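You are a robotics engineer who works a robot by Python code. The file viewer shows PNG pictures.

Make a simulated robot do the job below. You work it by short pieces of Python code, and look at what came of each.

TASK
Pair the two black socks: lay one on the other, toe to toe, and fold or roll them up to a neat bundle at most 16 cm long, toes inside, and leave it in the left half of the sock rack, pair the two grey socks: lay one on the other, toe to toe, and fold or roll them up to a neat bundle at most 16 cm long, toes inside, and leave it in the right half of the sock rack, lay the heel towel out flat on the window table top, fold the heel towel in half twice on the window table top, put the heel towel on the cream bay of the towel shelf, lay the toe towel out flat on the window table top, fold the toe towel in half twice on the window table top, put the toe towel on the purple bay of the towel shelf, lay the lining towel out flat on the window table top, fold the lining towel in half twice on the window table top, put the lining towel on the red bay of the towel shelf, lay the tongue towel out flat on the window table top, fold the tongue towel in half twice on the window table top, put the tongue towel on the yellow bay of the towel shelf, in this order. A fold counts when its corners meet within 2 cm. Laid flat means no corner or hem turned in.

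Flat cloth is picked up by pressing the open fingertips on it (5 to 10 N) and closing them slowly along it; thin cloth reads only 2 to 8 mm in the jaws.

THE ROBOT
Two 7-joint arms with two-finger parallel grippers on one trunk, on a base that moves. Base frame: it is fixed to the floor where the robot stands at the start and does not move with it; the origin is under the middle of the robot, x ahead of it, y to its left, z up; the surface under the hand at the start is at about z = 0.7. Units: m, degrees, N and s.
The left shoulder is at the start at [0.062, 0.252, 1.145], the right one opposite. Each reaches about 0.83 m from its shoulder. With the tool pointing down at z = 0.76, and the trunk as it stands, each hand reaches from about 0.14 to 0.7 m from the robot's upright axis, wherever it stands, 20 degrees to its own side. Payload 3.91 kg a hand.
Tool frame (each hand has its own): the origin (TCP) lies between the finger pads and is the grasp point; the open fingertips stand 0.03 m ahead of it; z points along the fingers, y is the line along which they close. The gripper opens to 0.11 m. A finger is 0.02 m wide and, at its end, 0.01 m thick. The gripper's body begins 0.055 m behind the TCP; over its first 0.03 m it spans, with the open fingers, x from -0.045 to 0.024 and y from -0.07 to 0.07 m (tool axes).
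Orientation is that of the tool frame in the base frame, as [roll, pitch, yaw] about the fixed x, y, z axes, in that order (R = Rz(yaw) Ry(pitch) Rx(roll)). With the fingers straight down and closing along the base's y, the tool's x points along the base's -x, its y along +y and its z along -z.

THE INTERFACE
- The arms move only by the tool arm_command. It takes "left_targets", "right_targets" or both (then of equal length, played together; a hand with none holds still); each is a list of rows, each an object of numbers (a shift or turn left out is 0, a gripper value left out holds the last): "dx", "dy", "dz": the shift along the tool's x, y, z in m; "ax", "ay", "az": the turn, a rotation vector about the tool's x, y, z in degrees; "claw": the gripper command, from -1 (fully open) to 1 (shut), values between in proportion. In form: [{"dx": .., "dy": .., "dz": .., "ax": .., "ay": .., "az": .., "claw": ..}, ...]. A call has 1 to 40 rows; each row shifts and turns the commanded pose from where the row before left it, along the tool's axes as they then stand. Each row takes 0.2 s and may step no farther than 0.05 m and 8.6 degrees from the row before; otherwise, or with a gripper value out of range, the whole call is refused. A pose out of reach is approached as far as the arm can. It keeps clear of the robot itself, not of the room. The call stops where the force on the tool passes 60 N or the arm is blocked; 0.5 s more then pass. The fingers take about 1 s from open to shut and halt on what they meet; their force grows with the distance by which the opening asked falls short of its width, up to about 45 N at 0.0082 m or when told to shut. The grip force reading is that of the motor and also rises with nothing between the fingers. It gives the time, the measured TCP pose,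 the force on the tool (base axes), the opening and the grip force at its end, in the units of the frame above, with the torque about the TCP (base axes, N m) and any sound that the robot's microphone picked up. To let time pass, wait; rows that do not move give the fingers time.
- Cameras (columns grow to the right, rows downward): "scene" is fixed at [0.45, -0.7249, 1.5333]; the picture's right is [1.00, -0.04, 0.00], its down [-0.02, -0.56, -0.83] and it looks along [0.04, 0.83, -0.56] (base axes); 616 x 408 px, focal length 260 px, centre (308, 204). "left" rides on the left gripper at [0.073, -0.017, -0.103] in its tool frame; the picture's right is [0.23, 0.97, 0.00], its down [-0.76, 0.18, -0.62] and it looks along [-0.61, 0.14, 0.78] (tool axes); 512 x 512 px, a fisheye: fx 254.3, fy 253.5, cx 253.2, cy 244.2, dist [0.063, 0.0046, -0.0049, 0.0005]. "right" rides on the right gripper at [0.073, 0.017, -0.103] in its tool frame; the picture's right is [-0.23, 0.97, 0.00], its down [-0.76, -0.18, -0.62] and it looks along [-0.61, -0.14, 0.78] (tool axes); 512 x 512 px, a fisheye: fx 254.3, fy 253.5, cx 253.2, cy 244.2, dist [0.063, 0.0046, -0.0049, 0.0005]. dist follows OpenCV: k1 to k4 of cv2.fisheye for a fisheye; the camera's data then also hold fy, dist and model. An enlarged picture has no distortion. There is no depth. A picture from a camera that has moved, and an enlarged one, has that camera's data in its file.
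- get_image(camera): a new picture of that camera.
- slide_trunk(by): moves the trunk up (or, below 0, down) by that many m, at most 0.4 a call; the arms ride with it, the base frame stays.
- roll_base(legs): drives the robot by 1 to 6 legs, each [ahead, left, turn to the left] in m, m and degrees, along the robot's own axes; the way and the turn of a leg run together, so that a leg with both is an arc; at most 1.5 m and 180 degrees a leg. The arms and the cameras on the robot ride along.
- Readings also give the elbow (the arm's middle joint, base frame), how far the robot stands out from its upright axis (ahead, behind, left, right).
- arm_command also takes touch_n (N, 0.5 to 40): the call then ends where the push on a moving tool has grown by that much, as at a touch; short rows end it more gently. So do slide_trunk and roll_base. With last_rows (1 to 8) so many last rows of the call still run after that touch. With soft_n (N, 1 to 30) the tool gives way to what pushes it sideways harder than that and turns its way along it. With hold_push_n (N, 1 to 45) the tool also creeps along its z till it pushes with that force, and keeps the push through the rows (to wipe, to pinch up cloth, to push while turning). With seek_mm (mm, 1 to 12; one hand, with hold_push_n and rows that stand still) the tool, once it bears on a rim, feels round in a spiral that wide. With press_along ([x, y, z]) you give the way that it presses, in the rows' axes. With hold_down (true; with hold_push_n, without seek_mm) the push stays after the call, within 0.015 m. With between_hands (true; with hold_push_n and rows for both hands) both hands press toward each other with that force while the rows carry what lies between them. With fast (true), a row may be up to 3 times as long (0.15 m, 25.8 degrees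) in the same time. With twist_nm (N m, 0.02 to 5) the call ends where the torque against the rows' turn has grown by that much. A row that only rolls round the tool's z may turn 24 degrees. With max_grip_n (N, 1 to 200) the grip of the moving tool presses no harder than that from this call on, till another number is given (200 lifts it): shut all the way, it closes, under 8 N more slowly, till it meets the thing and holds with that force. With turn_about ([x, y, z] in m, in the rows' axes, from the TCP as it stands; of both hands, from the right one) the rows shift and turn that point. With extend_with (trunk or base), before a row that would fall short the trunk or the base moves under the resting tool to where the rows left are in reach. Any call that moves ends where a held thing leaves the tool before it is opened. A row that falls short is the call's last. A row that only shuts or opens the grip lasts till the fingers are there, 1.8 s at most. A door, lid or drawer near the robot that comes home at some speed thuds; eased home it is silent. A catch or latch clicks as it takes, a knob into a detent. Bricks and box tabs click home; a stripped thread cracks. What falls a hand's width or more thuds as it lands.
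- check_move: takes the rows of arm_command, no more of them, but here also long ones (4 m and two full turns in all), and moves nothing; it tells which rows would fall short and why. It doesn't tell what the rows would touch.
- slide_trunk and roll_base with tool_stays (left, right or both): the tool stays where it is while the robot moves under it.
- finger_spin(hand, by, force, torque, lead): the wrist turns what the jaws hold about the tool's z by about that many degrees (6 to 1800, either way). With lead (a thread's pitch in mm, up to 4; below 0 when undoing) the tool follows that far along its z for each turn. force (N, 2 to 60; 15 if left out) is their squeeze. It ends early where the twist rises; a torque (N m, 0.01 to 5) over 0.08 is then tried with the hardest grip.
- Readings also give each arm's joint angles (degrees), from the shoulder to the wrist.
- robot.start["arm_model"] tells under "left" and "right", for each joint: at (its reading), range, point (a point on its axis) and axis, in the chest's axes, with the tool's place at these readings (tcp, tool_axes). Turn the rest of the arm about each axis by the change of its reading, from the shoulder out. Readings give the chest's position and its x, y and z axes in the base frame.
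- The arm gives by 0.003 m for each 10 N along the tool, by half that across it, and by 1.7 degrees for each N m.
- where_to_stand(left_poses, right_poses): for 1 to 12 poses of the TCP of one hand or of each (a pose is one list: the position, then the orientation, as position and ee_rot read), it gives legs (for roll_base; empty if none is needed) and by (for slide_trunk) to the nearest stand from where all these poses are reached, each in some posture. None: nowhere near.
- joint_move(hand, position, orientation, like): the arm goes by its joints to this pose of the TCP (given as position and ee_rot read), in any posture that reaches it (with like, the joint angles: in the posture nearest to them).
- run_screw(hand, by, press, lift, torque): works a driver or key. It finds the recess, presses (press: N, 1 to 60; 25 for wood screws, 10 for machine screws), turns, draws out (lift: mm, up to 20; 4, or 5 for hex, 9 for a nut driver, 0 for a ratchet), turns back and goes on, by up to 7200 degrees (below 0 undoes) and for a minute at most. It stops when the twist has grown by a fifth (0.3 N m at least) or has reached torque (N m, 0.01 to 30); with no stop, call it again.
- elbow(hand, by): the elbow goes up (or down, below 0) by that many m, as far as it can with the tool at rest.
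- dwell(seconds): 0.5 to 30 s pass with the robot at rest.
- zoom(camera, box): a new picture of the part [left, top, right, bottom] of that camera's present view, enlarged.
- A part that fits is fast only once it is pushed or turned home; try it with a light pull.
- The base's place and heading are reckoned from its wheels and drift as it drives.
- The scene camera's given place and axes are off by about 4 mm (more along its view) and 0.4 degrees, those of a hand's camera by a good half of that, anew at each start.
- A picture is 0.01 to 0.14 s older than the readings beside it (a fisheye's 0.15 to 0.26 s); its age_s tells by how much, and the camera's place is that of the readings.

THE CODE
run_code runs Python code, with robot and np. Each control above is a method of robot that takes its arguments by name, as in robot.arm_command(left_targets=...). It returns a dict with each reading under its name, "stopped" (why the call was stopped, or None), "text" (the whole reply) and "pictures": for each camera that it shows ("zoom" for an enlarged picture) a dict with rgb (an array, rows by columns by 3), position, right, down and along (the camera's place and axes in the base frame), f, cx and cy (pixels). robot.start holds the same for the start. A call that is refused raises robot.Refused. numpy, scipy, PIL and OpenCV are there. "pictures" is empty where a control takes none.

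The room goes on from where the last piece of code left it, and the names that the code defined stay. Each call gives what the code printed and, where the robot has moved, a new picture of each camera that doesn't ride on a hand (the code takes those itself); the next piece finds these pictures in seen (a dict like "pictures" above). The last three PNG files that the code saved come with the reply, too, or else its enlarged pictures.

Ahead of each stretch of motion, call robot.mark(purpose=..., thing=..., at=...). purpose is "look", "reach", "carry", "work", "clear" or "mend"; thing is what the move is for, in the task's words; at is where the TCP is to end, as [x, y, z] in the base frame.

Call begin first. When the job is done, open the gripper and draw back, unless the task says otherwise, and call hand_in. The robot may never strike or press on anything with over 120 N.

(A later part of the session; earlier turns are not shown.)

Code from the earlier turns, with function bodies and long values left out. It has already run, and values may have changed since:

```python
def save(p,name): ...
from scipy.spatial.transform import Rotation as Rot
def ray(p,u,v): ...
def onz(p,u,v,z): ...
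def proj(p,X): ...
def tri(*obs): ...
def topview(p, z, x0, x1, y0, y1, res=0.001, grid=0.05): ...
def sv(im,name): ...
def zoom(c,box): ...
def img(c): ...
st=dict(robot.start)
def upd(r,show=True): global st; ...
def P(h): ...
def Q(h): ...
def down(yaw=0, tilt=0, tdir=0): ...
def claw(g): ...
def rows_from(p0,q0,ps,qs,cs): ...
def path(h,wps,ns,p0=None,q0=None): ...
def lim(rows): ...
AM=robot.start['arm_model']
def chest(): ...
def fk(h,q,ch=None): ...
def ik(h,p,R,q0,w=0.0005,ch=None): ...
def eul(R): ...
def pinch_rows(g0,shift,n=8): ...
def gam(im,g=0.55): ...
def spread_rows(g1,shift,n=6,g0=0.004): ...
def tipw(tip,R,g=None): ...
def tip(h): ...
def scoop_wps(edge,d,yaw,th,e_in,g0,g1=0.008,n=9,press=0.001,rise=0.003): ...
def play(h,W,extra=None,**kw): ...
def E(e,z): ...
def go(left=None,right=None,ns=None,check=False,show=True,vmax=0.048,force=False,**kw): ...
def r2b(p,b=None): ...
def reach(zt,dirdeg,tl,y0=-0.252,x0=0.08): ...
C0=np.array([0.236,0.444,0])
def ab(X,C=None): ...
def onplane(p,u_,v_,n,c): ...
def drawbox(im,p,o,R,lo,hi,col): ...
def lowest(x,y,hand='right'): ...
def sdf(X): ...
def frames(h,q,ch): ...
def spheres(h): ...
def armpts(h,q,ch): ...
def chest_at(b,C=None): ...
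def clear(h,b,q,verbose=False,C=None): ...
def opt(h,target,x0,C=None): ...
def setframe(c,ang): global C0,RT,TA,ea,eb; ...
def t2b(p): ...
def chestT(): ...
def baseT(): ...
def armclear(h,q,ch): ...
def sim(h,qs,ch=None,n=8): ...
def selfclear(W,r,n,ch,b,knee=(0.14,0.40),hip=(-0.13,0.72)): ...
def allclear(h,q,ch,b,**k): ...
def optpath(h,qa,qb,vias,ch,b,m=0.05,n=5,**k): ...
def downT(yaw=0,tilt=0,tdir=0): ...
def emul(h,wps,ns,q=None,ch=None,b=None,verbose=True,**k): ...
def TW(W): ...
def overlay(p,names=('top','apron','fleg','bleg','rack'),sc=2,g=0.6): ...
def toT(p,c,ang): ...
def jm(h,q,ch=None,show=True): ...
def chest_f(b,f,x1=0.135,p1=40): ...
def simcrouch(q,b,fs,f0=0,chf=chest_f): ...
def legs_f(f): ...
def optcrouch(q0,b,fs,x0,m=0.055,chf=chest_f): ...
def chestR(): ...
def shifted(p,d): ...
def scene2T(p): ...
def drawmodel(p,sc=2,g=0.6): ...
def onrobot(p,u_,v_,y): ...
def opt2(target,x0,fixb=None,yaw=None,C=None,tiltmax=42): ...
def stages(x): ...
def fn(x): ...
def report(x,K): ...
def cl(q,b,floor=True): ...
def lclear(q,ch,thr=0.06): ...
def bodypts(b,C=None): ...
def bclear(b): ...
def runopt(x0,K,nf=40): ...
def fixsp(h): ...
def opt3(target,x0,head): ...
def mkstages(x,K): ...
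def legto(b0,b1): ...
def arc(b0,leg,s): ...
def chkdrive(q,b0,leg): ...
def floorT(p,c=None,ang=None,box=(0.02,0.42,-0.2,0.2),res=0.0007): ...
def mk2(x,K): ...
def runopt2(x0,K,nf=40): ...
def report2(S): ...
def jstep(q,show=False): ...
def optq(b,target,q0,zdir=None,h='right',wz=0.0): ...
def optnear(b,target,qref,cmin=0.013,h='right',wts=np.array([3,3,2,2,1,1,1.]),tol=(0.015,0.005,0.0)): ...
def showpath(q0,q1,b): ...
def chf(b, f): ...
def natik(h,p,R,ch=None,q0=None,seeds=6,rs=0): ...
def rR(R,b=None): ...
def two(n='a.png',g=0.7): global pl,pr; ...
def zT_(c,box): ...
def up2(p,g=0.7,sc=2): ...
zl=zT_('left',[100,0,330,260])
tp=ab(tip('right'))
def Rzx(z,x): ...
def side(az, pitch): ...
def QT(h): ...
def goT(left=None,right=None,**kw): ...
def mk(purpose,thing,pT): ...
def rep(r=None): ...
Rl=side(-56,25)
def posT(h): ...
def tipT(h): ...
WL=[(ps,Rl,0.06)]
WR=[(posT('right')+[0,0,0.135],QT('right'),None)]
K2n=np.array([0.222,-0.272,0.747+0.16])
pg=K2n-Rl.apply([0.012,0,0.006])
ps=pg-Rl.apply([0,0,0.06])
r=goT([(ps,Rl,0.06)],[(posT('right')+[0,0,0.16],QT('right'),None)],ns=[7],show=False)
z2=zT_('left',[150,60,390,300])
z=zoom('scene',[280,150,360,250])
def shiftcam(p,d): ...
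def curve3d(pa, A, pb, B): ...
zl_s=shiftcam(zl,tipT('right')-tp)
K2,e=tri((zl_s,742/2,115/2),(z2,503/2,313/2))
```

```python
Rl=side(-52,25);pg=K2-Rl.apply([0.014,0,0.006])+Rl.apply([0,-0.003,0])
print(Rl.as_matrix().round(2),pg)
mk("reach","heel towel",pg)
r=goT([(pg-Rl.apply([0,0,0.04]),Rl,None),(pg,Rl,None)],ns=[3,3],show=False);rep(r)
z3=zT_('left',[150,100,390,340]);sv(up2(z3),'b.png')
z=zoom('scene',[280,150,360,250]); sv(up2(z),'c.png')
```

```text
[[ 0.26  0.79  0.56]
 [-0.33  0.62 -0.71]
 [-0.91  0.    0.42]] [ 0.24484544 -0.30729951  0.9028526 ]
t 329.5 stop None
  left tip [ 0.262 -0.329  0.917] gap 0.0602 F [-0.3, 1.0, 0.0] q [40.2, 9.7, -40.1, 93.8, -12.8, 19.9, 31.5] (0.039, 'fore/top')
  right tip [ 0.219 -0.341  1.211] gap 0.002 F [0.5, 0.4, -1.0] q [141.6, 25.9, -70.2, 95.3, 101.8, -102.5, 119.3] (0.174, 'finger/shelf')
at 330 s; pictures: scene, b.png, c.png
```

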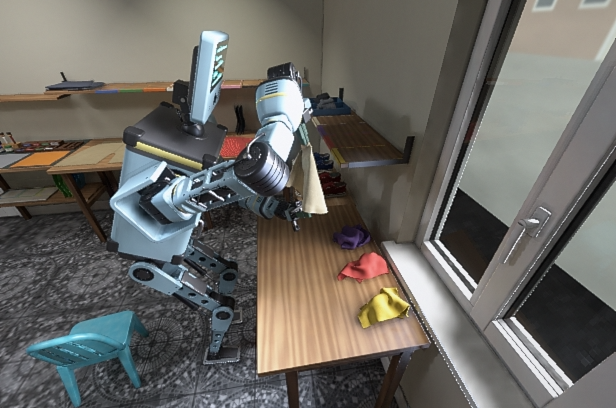

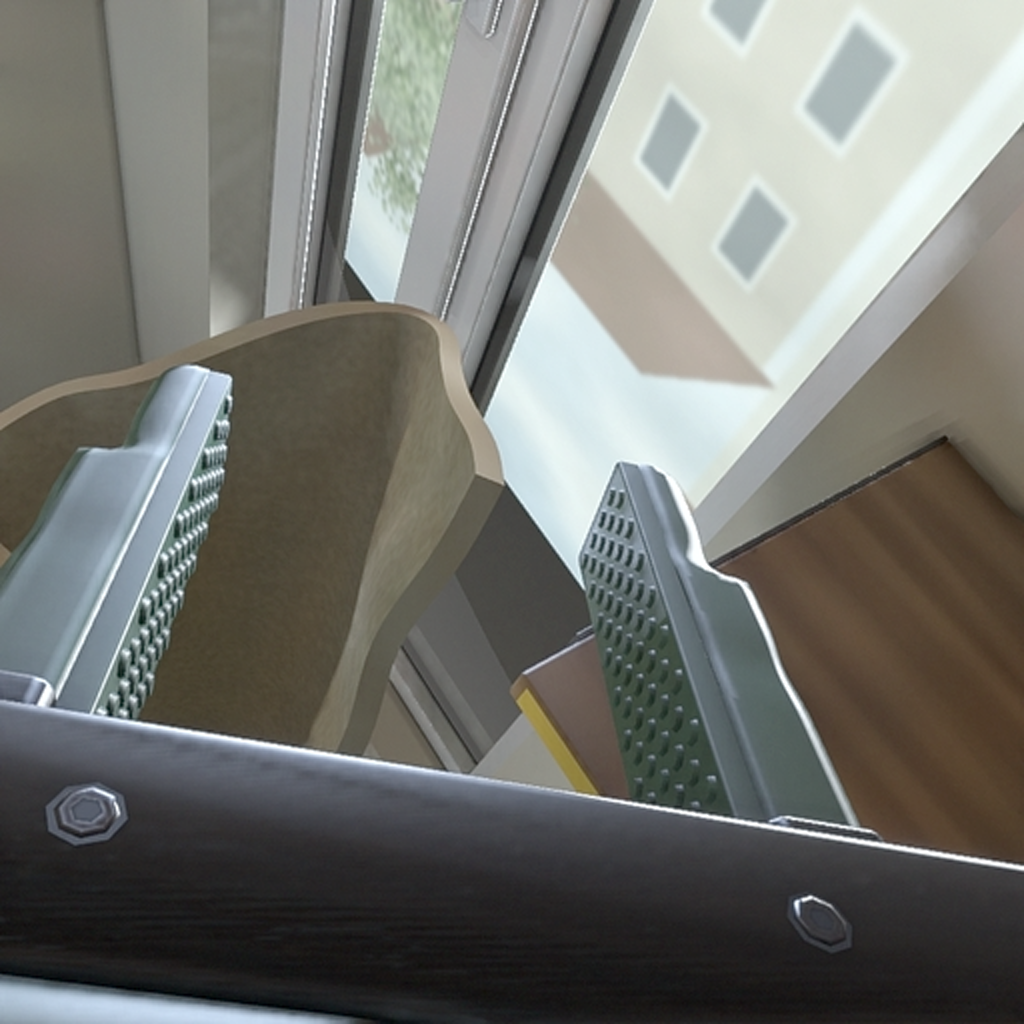

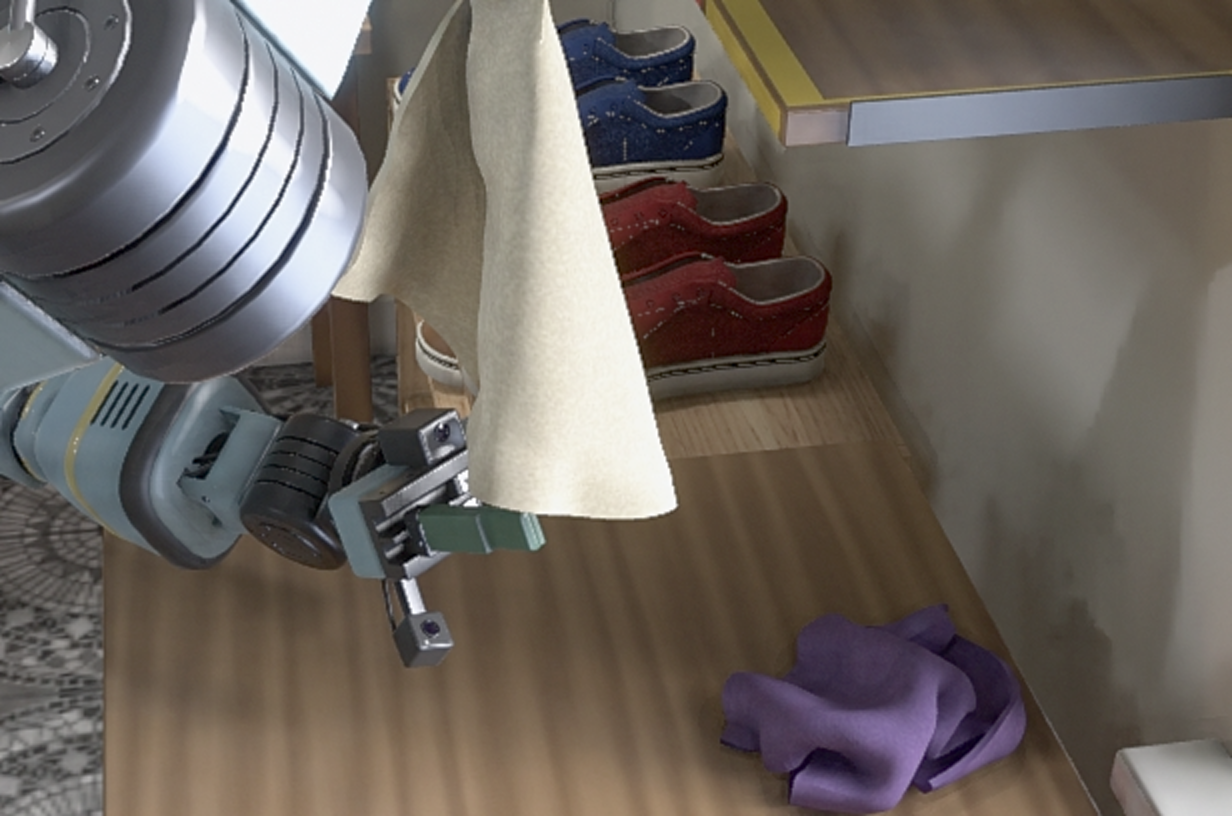

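```python
X,e=tri((z2,503/2,313/2),(z3,488/2,480/2));print(X,e,QT('left').inv().apply(X-posT('left')))
mk("work","heel towel",posT('left'))
r=upd(robot.arm_command(left_targets=[dict(claw=1.0)]),False);rep(r)
z3=zT_('left',[150,100,390,340]);sv(up2(z3),'b.png')
R0=QT('right')
Rr1=Rot.from_rotvec(np.radians(30)*np.array([1,0,0]))*R0
Rr2=Rot.from_rotvec(np.radians(55)*np.array([1,0,0]))*R0
print(Rr2.as_matrix().round(2))
WL=[tipw((0.235,-0.25,0.99),side(-62,-10)),tipw((0.21,-0.20,1.07),side(-75,-50)),tipw((0.19,-0.18,1.12),down(-90,10,0))]
WR=[tipw((0.21,-0.41,1.16),Rot.from_rotvec(np.radians(15)*np.array([1,0,0]))*R0),tipw((0.20,-0.43,1.07),Rr1),tipw((0.19,-0.39,0.98),Rr2)]
goT(WL,WR,ns=[4,4,4],check=True)
```

```text
[ 0.2568 -0.3165  0.8949] [0.0009, 0.0009] [0.01485262 0.00349583 0.00835476]
t 330.9 stop None
  left tip [ 0.262 -0.329  0.918] gap 0.0029 F [0.9, -0.5, 0.0] q [40.2, 9.7, -40.2, 93.8, -12.8, 19.9, 31.5] (0.039, 'fore/top')
  right tip [ 0.219 -0.342  1.211] gap 0.002 F [0.3, -0.1, -0.6] q [141.6, 25.9, -70.2, 95.3, 101.8, -102.5, 119.3] (0.174, 'finger/shelf')
[[-0.68  0.67  0.3 ]
 [ 0.49  0.11  0.86]
 [ 0.54  0.74 -0.4 ]]
[5, 6, 6] every row is in reach
at 331 s; pictures: scene, b.png
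```

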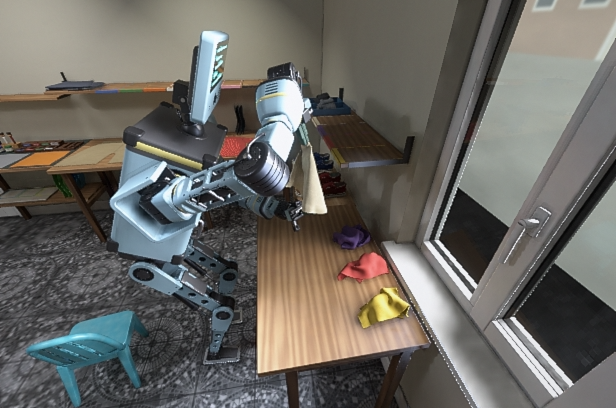

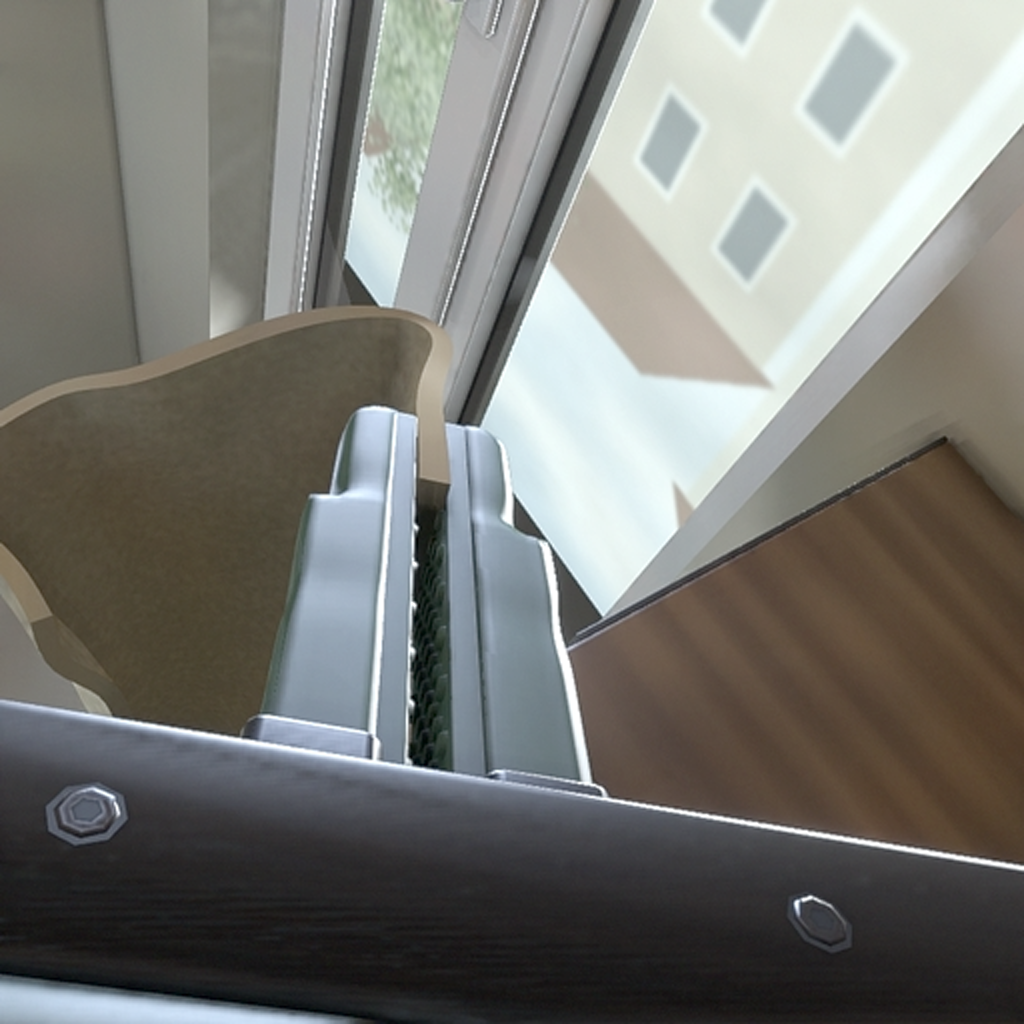

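```python
WL2=WL+[WL[-1],WL[-1]]
WR2=WR+[tipw((0.17,-0.41,0.96),Rr2,0.06),tipw((0.12,-0.38,0.89),side(55,0))]
mk("carry","heel towel",WL[-1][0])
r=goT(WL2,WR2,ns=[4,4,4,3,8],show=False);rep(r)
two()
z=zoom('scene',[260,140,360,250]); Zs=scene2T(z);sv(up2(z),'c.png')
```

```text
t 338.8 stop None
  left tip [ 0.188 -0.178  1.118] gap 0.0028 F [0.4, 0.4, -0.3] q [153.9, 27.6, -97.5, 105.8, 113.8, -88.9, -12.6] (0.14, 'finger/shelf')
  right tip [ 0.119 -0.381  0.892] gap 0.0599 F [-0.8, 0.4, 0.0] q [17.5, 57.0, -31.6, 132.3, -17.2, 6.3, 55.1] (0.092, 'cam/top')
at 341 s; pictures: scene, a.png, c.png
```

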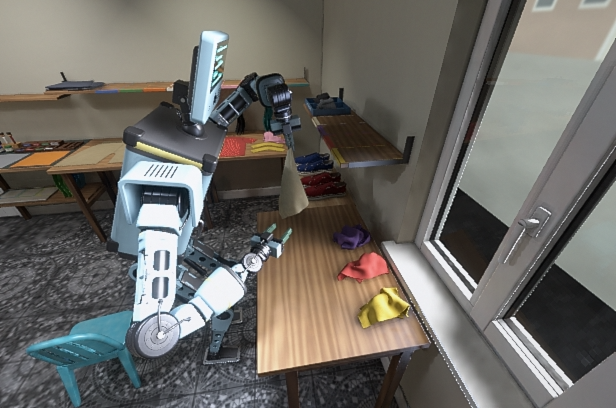

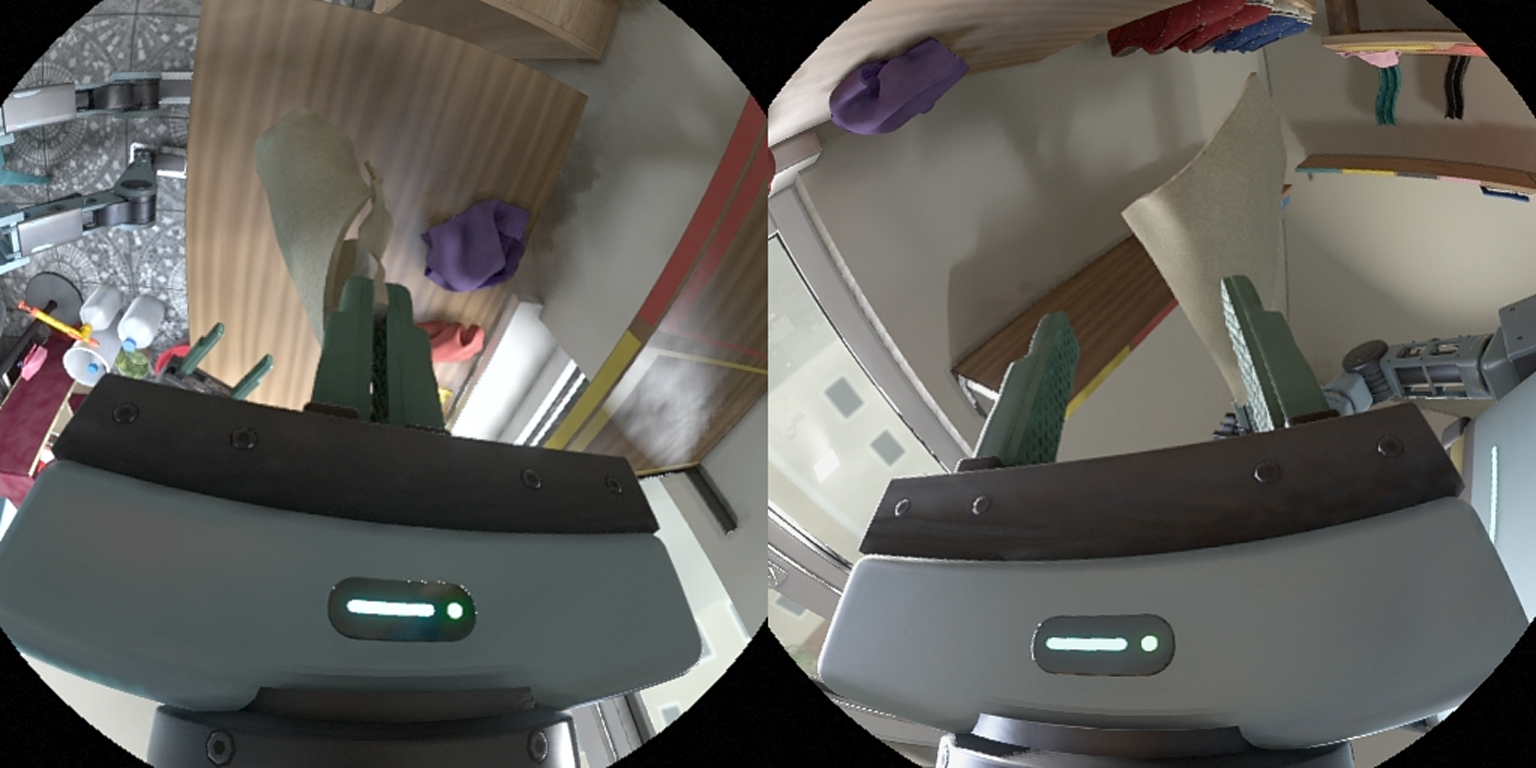

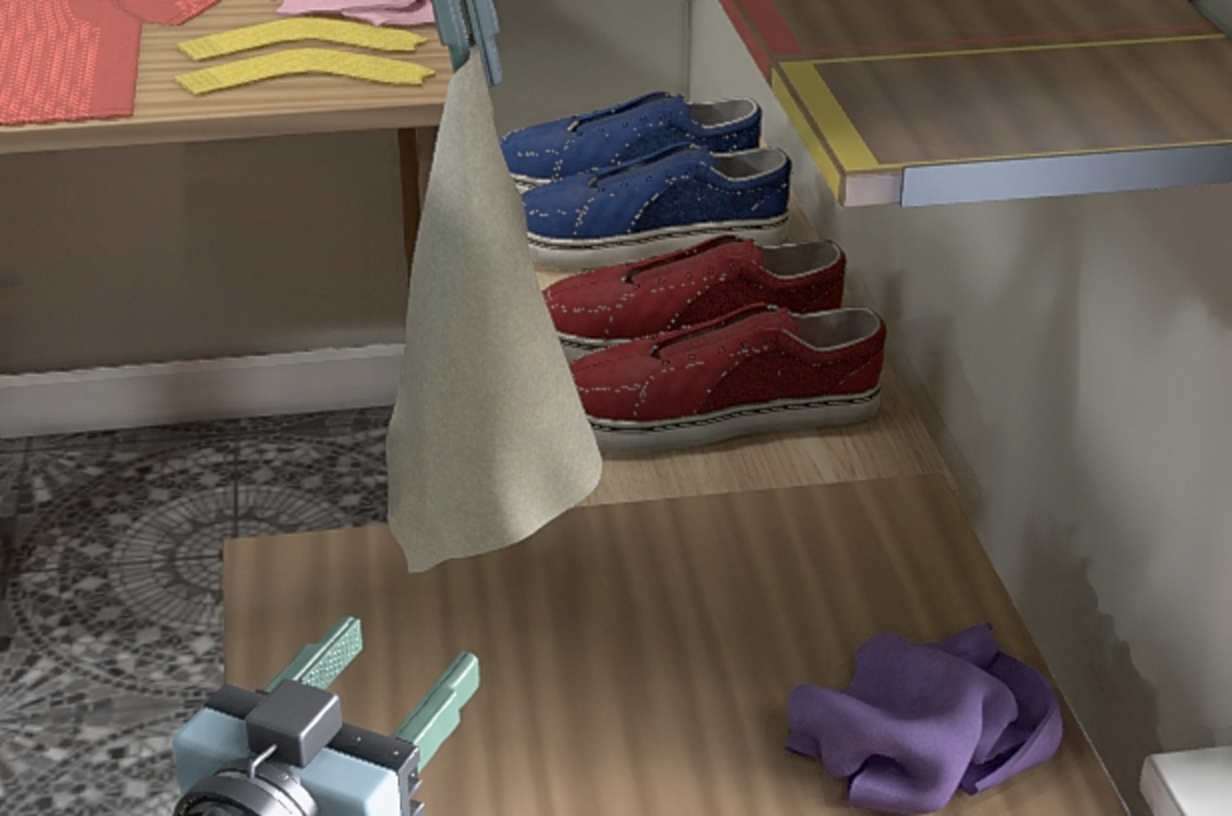

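```python
zl=zT_('left',[150,50,330,250]);zr=zT_('right',[210,30,390,270])
sv(up2(zl),'a.png');sv(up2(zr),'b.png')
```

```text
at 343 s; pictures: a.png, b.png
```

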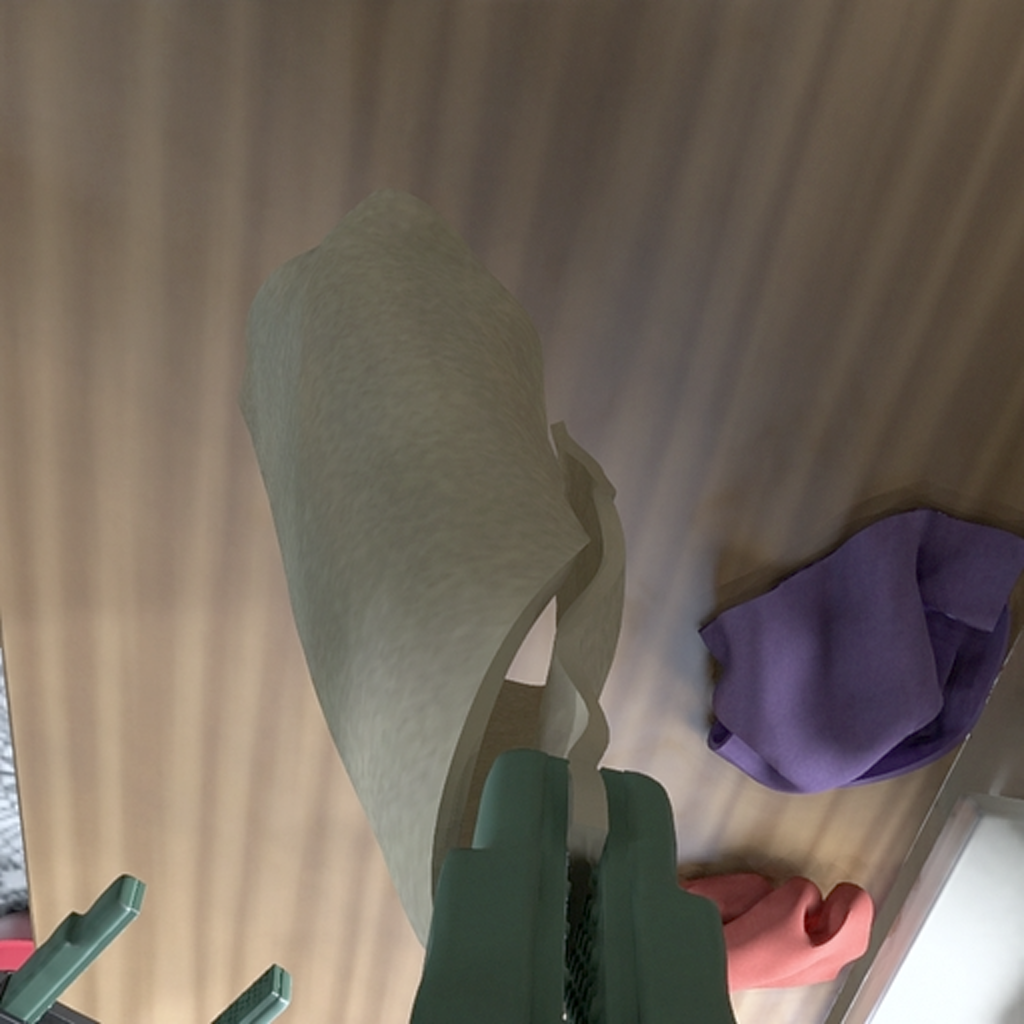

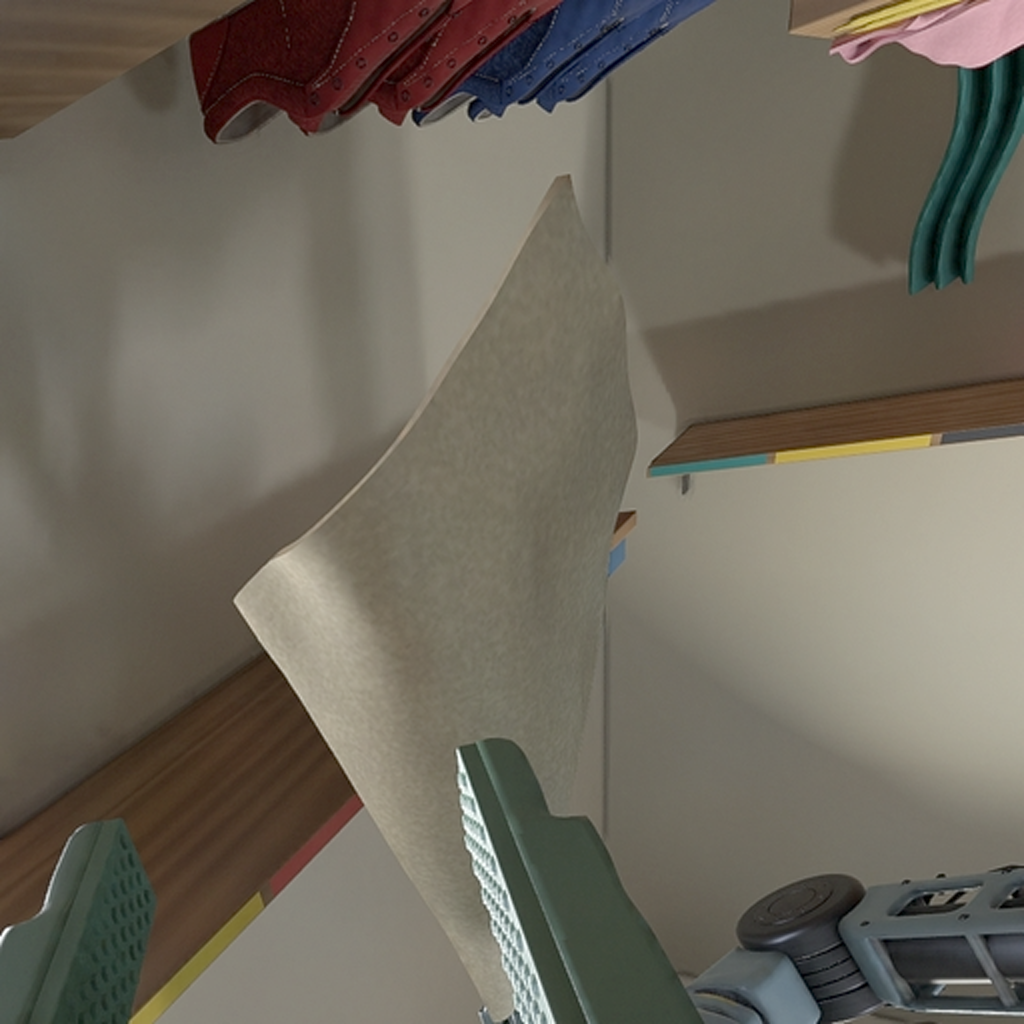

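```python
def on_sphere(p,u,v,c,rad):
    o,d=ray(p,u,v);w=o-c;b_=w@d;s=-b_+np.sqrt(b_*b_-(w@w-rad*rad));return o+d*s
K2g=posT('left')+QT('left').apply([0.014,0,0.008]);print(K2g)
print('bend',tri((zl,615/2,495/2),(zr,236/2,600/2)),'bottom',tri((zr,563/2,177/2),(Zs,412/2,572/2)))
for L in (0.22,0.235,0.25):
    print(L,'K1',on_sphere(zl,588/2,542/2,K2g,L).round(3),'K3',on_sphere(zl,557/2,424/2,K2g,L).round(3),'K1 bottom hem',on_sphere(zl,540/2,340/2,K2g,L+0.015).round(3),on_sphere(zl,395/2,190/2,K2g,L+0.03).round(3))
```

```text
[ 0.18420347 -0.1639306   1.14002644]
bend (array([ 0.2552, -0.1981,  0.902 ]), [0.0244, 0.0244]) bottom (array([ 0.1262, -0.2149,  0.8112]), [0.0012, 0.0012])
0.22 K1 [ 0.227 -0.189  0.926] K3 [ 0.211 -0.16   0.922] K1 bottom hem [ 0.205 -0.143  0.907] [ 0.162 -0.119  0.895]
0.235 K1 [ 0.23  -0.192  0.911] K3 [ 0.214 -0.163  0.907] K1 bottom hem [ 0.207 -0.145  0.892] [ 0.163 -0.12   0.88 ]
0.25 K1 [ 0.234 -0.196  0.897] K3 [ 0.217 -0.165  0.892] K1 bottom hem [ 0.21  -0.146  0.877] [ 0.163 -0.12   0.864]
at 343 s; pictures: none, as the robot has not moved
```

```python
q0=st['left_joint angles'];chT=chestT()
def chain(h,poses,q0=None,ch=None,w=0.002):
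    q=np.array(st[h+'_joint angles'] if q0 is None else q0,float);ch=chestT() if ch is None else ch
    for wp in poses:
        o=natik(h,wp[0],wp[1],ch=ch,q0=q,seeds=1)[0];q=o[2];print(h,np.round(wp[0],3),o[1],q,armclear(h,q,ch)[:2])
    return q
seqL=[tipw((0.19,-0.18,1.12),down(-40,10,0)),tipw((0.19,-0.18,1.12),down(15,10,0)),tipw((0.17,-0.16,1.08),down(55,25,-70)),tipw((0.10,-0.15,1.0),down(90,45,-90)),tipw((0.27,-0.15,0.71),down(90,45,-90))]
chain('left',seqL);
goT(seqL,None,ns=[4,4,4,4,6],check=True)
seqL2=[tipw((0.19,-0.18,1.12),down(-140,20,0)),tipw((0.19,-0.18,1.12),down(-180,45,0)),tipw((0.17,-0.16,1.08),down(-225,45,-45)),tipw((0.10,-0.15,1.0),down(90,45,-90)),tipw((0.27,-0.15,0.71),down(90,45,-90))]
chain('left',seqL2);
goT(seqL2,None,ns=[4,4,4,4,6],check=True)
```

```text
left [ 0.185 -0.18   1.15 ] 0.0 [144.  27. -85. 105. 107. -98.  40.] (0.146, 'finger/shelf')
left [ 0.185 -0.18   1.15 ] 0.0 [144.  27. -85. 105. 107. -98.  95.] (0.153, 'finger/shelf')
left [ 0.166 -0.148  1.107] 0.001 [109.  39. -52. 121.  97. -97. 137.] (0.13, 'body/shelf')
left [ 0.1   -0.129  1.021] 0.003 [ 139.   66. -109.  136.  118.  -43.  149.] (0.175, 'body/shelf')
left [ 0.27  -0.129  0.731] 0.004 [ 75.  38. -70.  78. 103. -54. 109.] (0.023, 'finger/top')
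[7, 7, 6, 6, 11] every row is in reach
left [ 0.18  -0.18   1.148] 0.0 [142.  29. -82. 113.  98. -98. -54.] (0.151, 'finger/shelf')
left [ 0.169 -0.18   1.141] 0.0 [144.  30. -85. 131.  75. -98. -80.] (0.173, 'finger/shelf')
left [ 0.155 -0.145  1.101] 0.006 [ 101.   48.  -47.  140.   75.  -85. -139.] (0.171, 'finger/shelf')
left [ 0.1   -0.129  1.021] 5.124 [ 169.   47. -147.  144.   85.  -11. -172.] (0.194, 'body/shelf')
left [ 0.27  -0.129  0.731] 0.005 [  94.   39. -100.   78.  -52.   39.  -80.] (0.033, 'finger/top')
[7, 6, 6, 6, 11] left hand would fall short: row 23, 24, 25, 27, 28, 30, 32, 33, 35, 36 (row 23: joint 7 at its end (1 is at the shoulder); short by 0.012 m and 5.0 degrees; another posture of the arm reaches the last pose; with extend_with the robot looks for a place from which the rows are in reach)
at 343 s; pictures: scene
```

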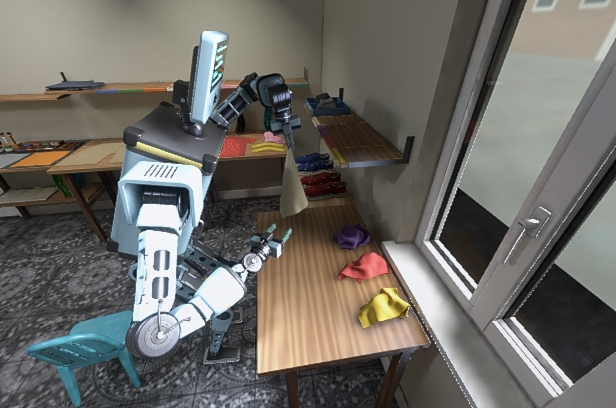

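```python
mk("carry","heel towel",(0.21,-0.20,1.15))
r=goT([tipw((0.21,-0.20,1.12),down(20,10,0))],None,ns=[14],show=False);rep(r)
r=upd(robot.dwell(seconds=0.8),False)
zl=zT_('left',[130,40,350,260]);zr=zT_('right',[180,20,400,270])
sv(up2(zl),'a.png');sv(up2(zr),'b.png')
z=zoom('scene',[260,140,360,250]); Zs=scene2T(z);sv(up2(z),'c.png')
```

```text
t 346.5 stop None
  left tip [ 0.211 -0.201  1.119] gap 0.0028 F [0.1, 0.1, 0.4] q [151.9, 22.8, -97.3, 98.7, 112.9, -89.4, 95.2] (0.13, 'finger/shelf')
  right tip [ 0.12  -0.381  0.892] gap 0.0599 F [0.0, 0.3, -0.4] q [17.4, 57.0, -31.4, 132.2, -17.2, 6.5, 55.1] (0.092, 'cam/top')
at 350 s; pictures: scene, a.png, b.png, c.png
```

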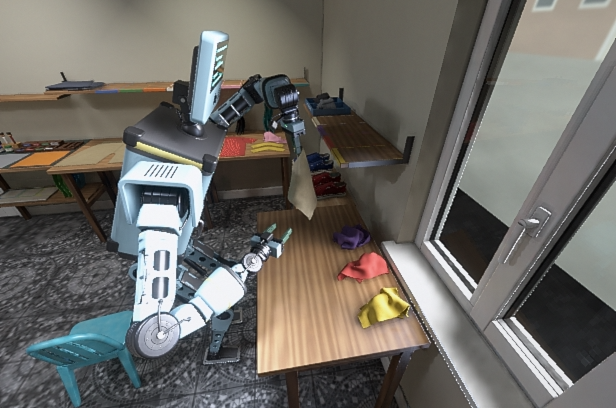

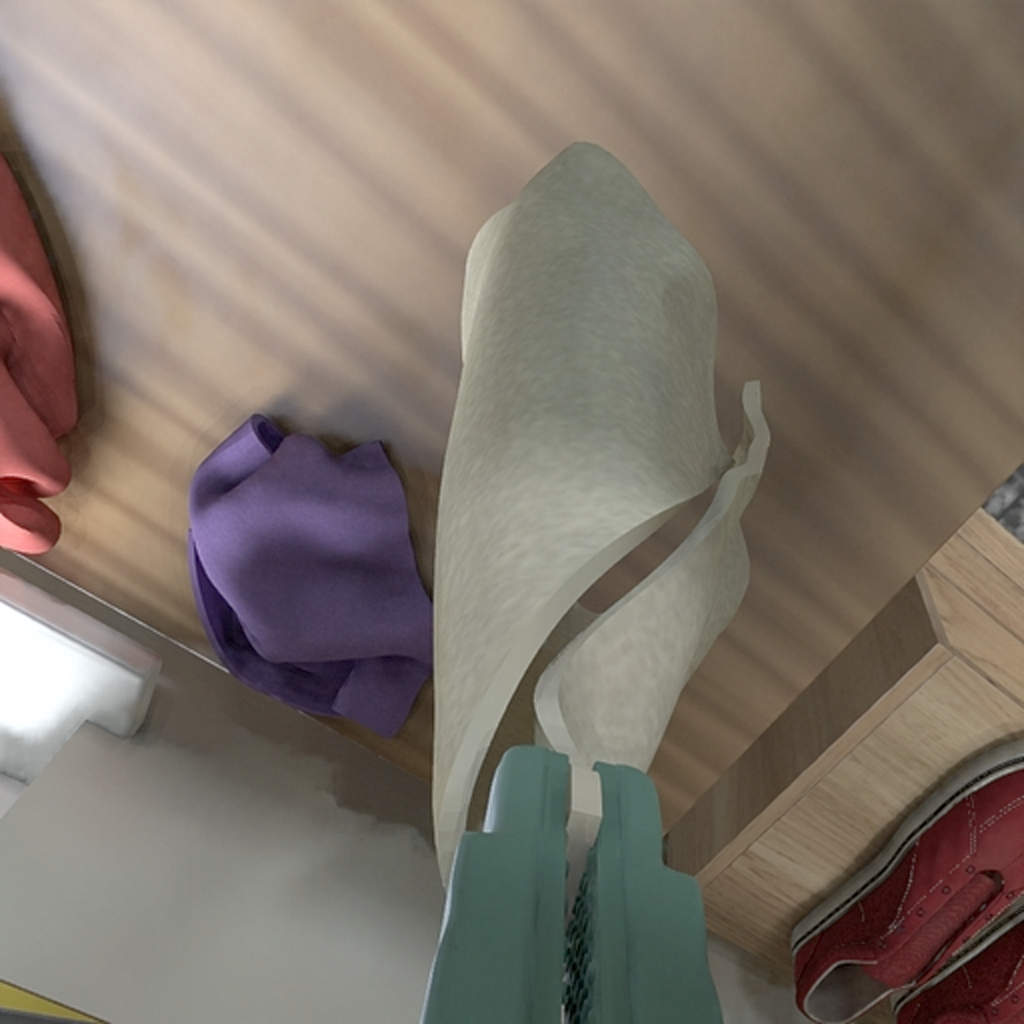

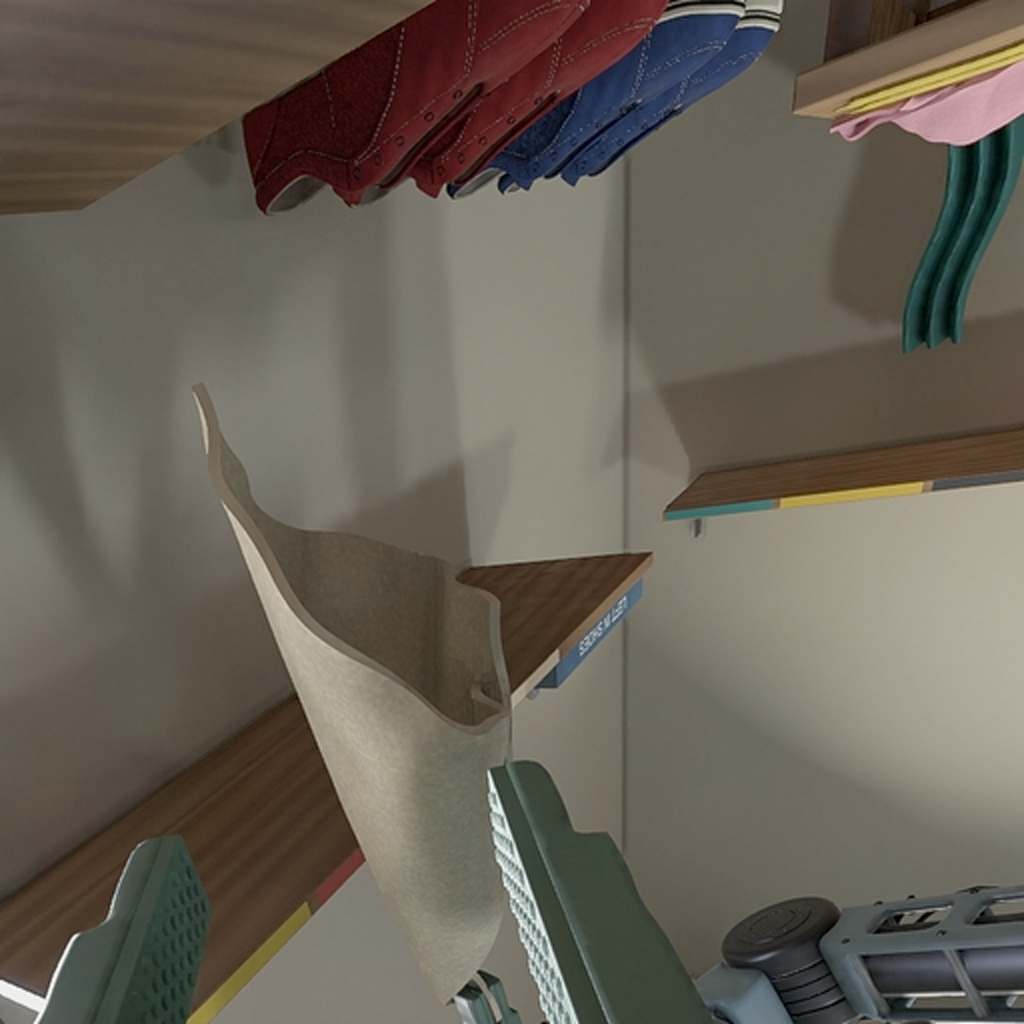

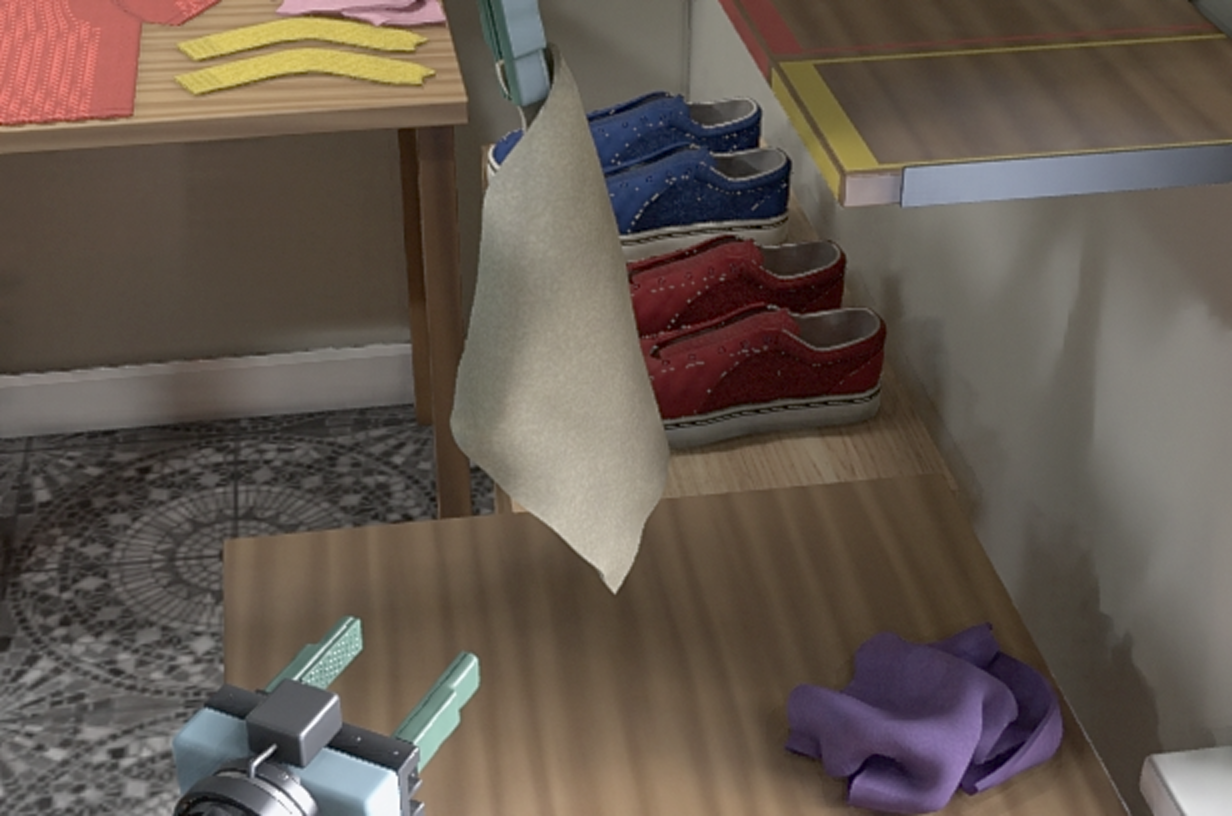

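```python
K2g=posT('left')+QT('left').apply([0.014,0,0.008])
Bn_=np.array([(198,385),(215,470),(300,620),(400,685),(465,727),(505,710),(475,690)])/2
Bf_=np.array([(198,385),(270,520),(450,565),(460,583),(495,600),(503,705),(510,735)])/2
for nm,uv in [('K3',(752,382)),('K1',(730,460)),('hemA',(762,450)),('bendA',(745,570)),('bulge',(583,143)),('side',(712,280))]:
    print(nm,[(c[0].tolist(),c[1][0],round(float(np.linalg.norm(c[0]-K2g)),3),(proj(zr,c[0])*2).round().tolist()) for c in curve3d(zl,[np.array(uv)/2],zr,Bn_)+curve3d(zl,[np.array(uv)/2],zr,Bf_)])
print(tri((zr,198/2,385/2),(Zs,615/2,593/2)))
zr2=zT_('right',[255,135,325,205]);sv(up2(zr2),'b.png')
zl2=zT_('left',[255,100,325,180]);sv(up2(zl2),'a.png')
```

```text
K3 [([0.1758, -0.1877, 0.9555], 0.0022, 0.184, [510.0, 709.0]), ([0.1819, -0.1785, 0.9115], 0.0006, 0.228, [497.0, 600.0])]
K1 [([0.1902, -0.1809, 0.9631], 0.0, 0.177, [489.0, 717.0]), ([0.2036, -0.1687, 0.9067], 0.0, 0.235, [460.0, 583.0])]
hemA [([0.1841, -0.1753, 0.9619], 0.0005, 0.179, [506.0, 710.0]), ([0.1937, -0.1638, 0.9145], 0.0, 0.227, [488.0, 596.0])]
bendA [([0.2074, -0.1617, 0.9752], 0.0, 0.169, [478.0, 722.0]), ([0.2296, -0.1404, 0.9045], 0.0001, 0.245, [439.0, 562.0])]
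bulge [([0.1611, -0.2513, 0.9329], 0.0, 0.213, [467.0, 726.0]), ([0.168, -0.2534, 0.8744], 0.0, 0.269, [423.0, 558.0])]
side [([0.1652, -0.2092, 0.9456], 0.0018, 0.195, [509.0, 709.0]), ([0.1694, -0.2038, 0.9037], 0.0003, 0.236, [496.0, 600.0])]
(array([ 0.2449, -0.2552,  0.8135]), [0.0021, 0.0021])
at 350 s; pictures: b.png, a.png
```

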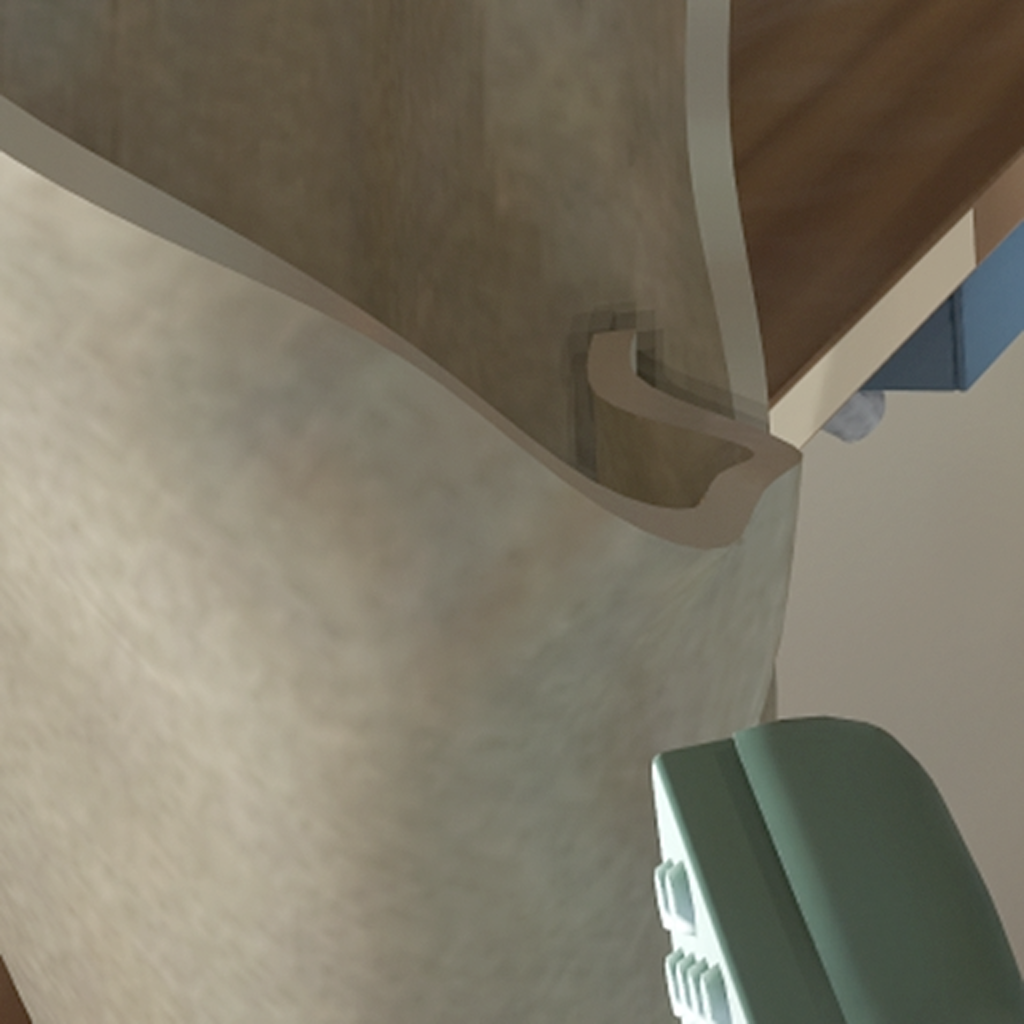

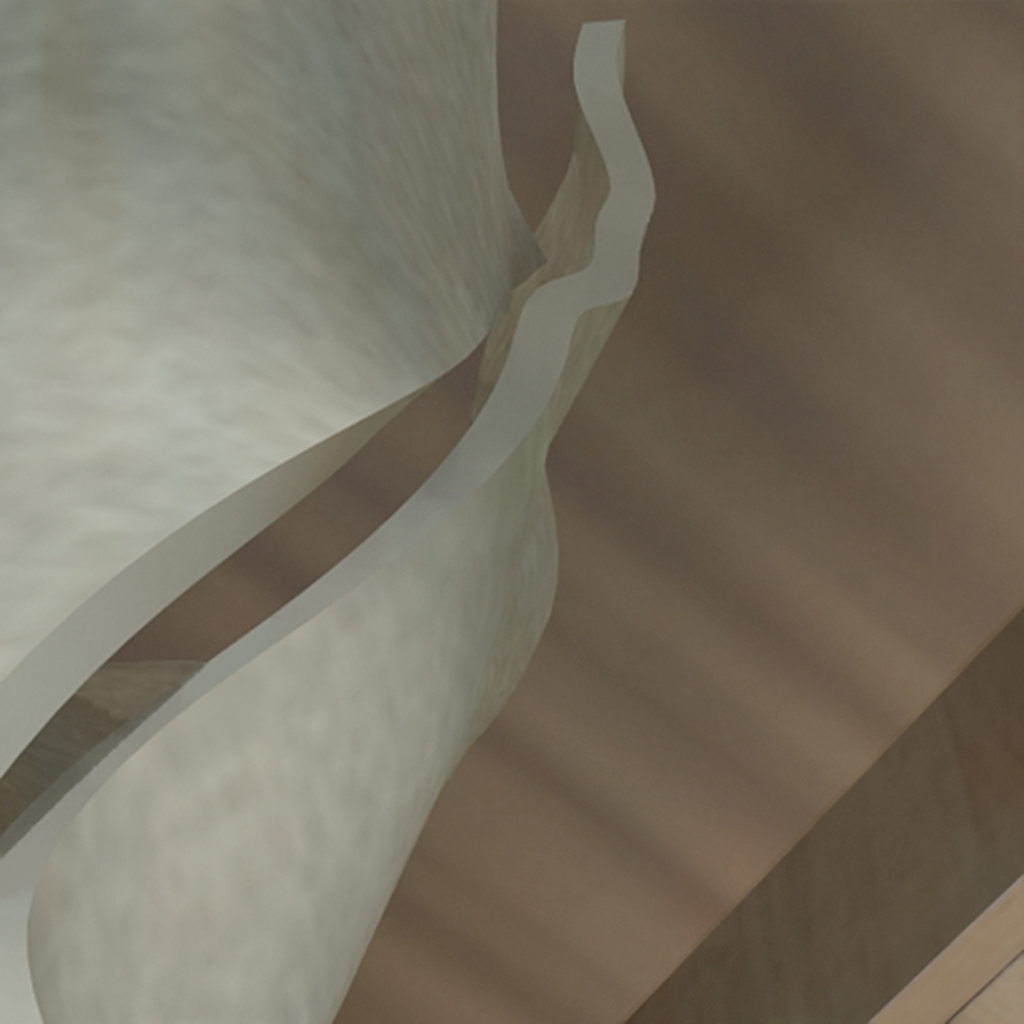

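```python
K3=np.array([0.1819,-0.1785,0.9115]);t0=tipT('left');t1=np.array([0.23,-0.25,1.13]);Rz25=Rot.from_euler('z',25,degrees=True)
K3n=t1+Rz25.apply(K3-t0);Rr=side(50,20)
pg=K3n-Rr.apply([0.012,0,0.006]);ps=pg-Rr.apply([0,0,0.055]);print(K3n,ps)
chain('right',[(ps,Rr),(pg,Rr)])
WL=[tipw(t1,Rz25*QT('left'))]*2
WR=[(np.array([0.10,-0.34,0.885]),side(52,10),0.045),(ps,Rr)]
mk("reach","heel towel",ps)
r=goT(WL,WR,ns=[5,3],show=False);rep(r)
r=upd(robot.dwell(seconds=0.6),False)
zl=zT_('left',[180,60,380,260]);zr=zT_('right',[150,80,370,300])
sv(up2(zl),'a.png');sv(up2(zr),'b.png')
```

```text
[ 0.19446544 -0.2417276   0.92285356] [ 0.15498189 -0.28878226  0.91326664]
right [ 0.155 -0.289  0.913] 0.0 [ 27.  25. -40. 117.  -4.  11.  25.] (0.071, 'fore/top')
right [ 0.188 -0.249  0.932] 0.0 [ 35.  19. -43. 113.  -1.   6.  22.] (0.068, 'fore/top')
t 352.1 stop None
  left tip [ 0.229 -0.249  1.131] gap 0.0028 F [-0.1, -0.3, -1.0] q [153.3, 10.8, -99.8, 84.6, 115.5, -92.3, 116.9] (0.11, 'finger/shelf')
  right tip [ 0.172 -0.267  0.923] gap 0.0446 F [0.3, 0.0, -0.2] q [24.3, 21.8, -35.7, 117.6, -29.2, 12.3, 48.0] (0.072, 'fore/top')
at 354 s; pictures: scene, a.png, b.png
```

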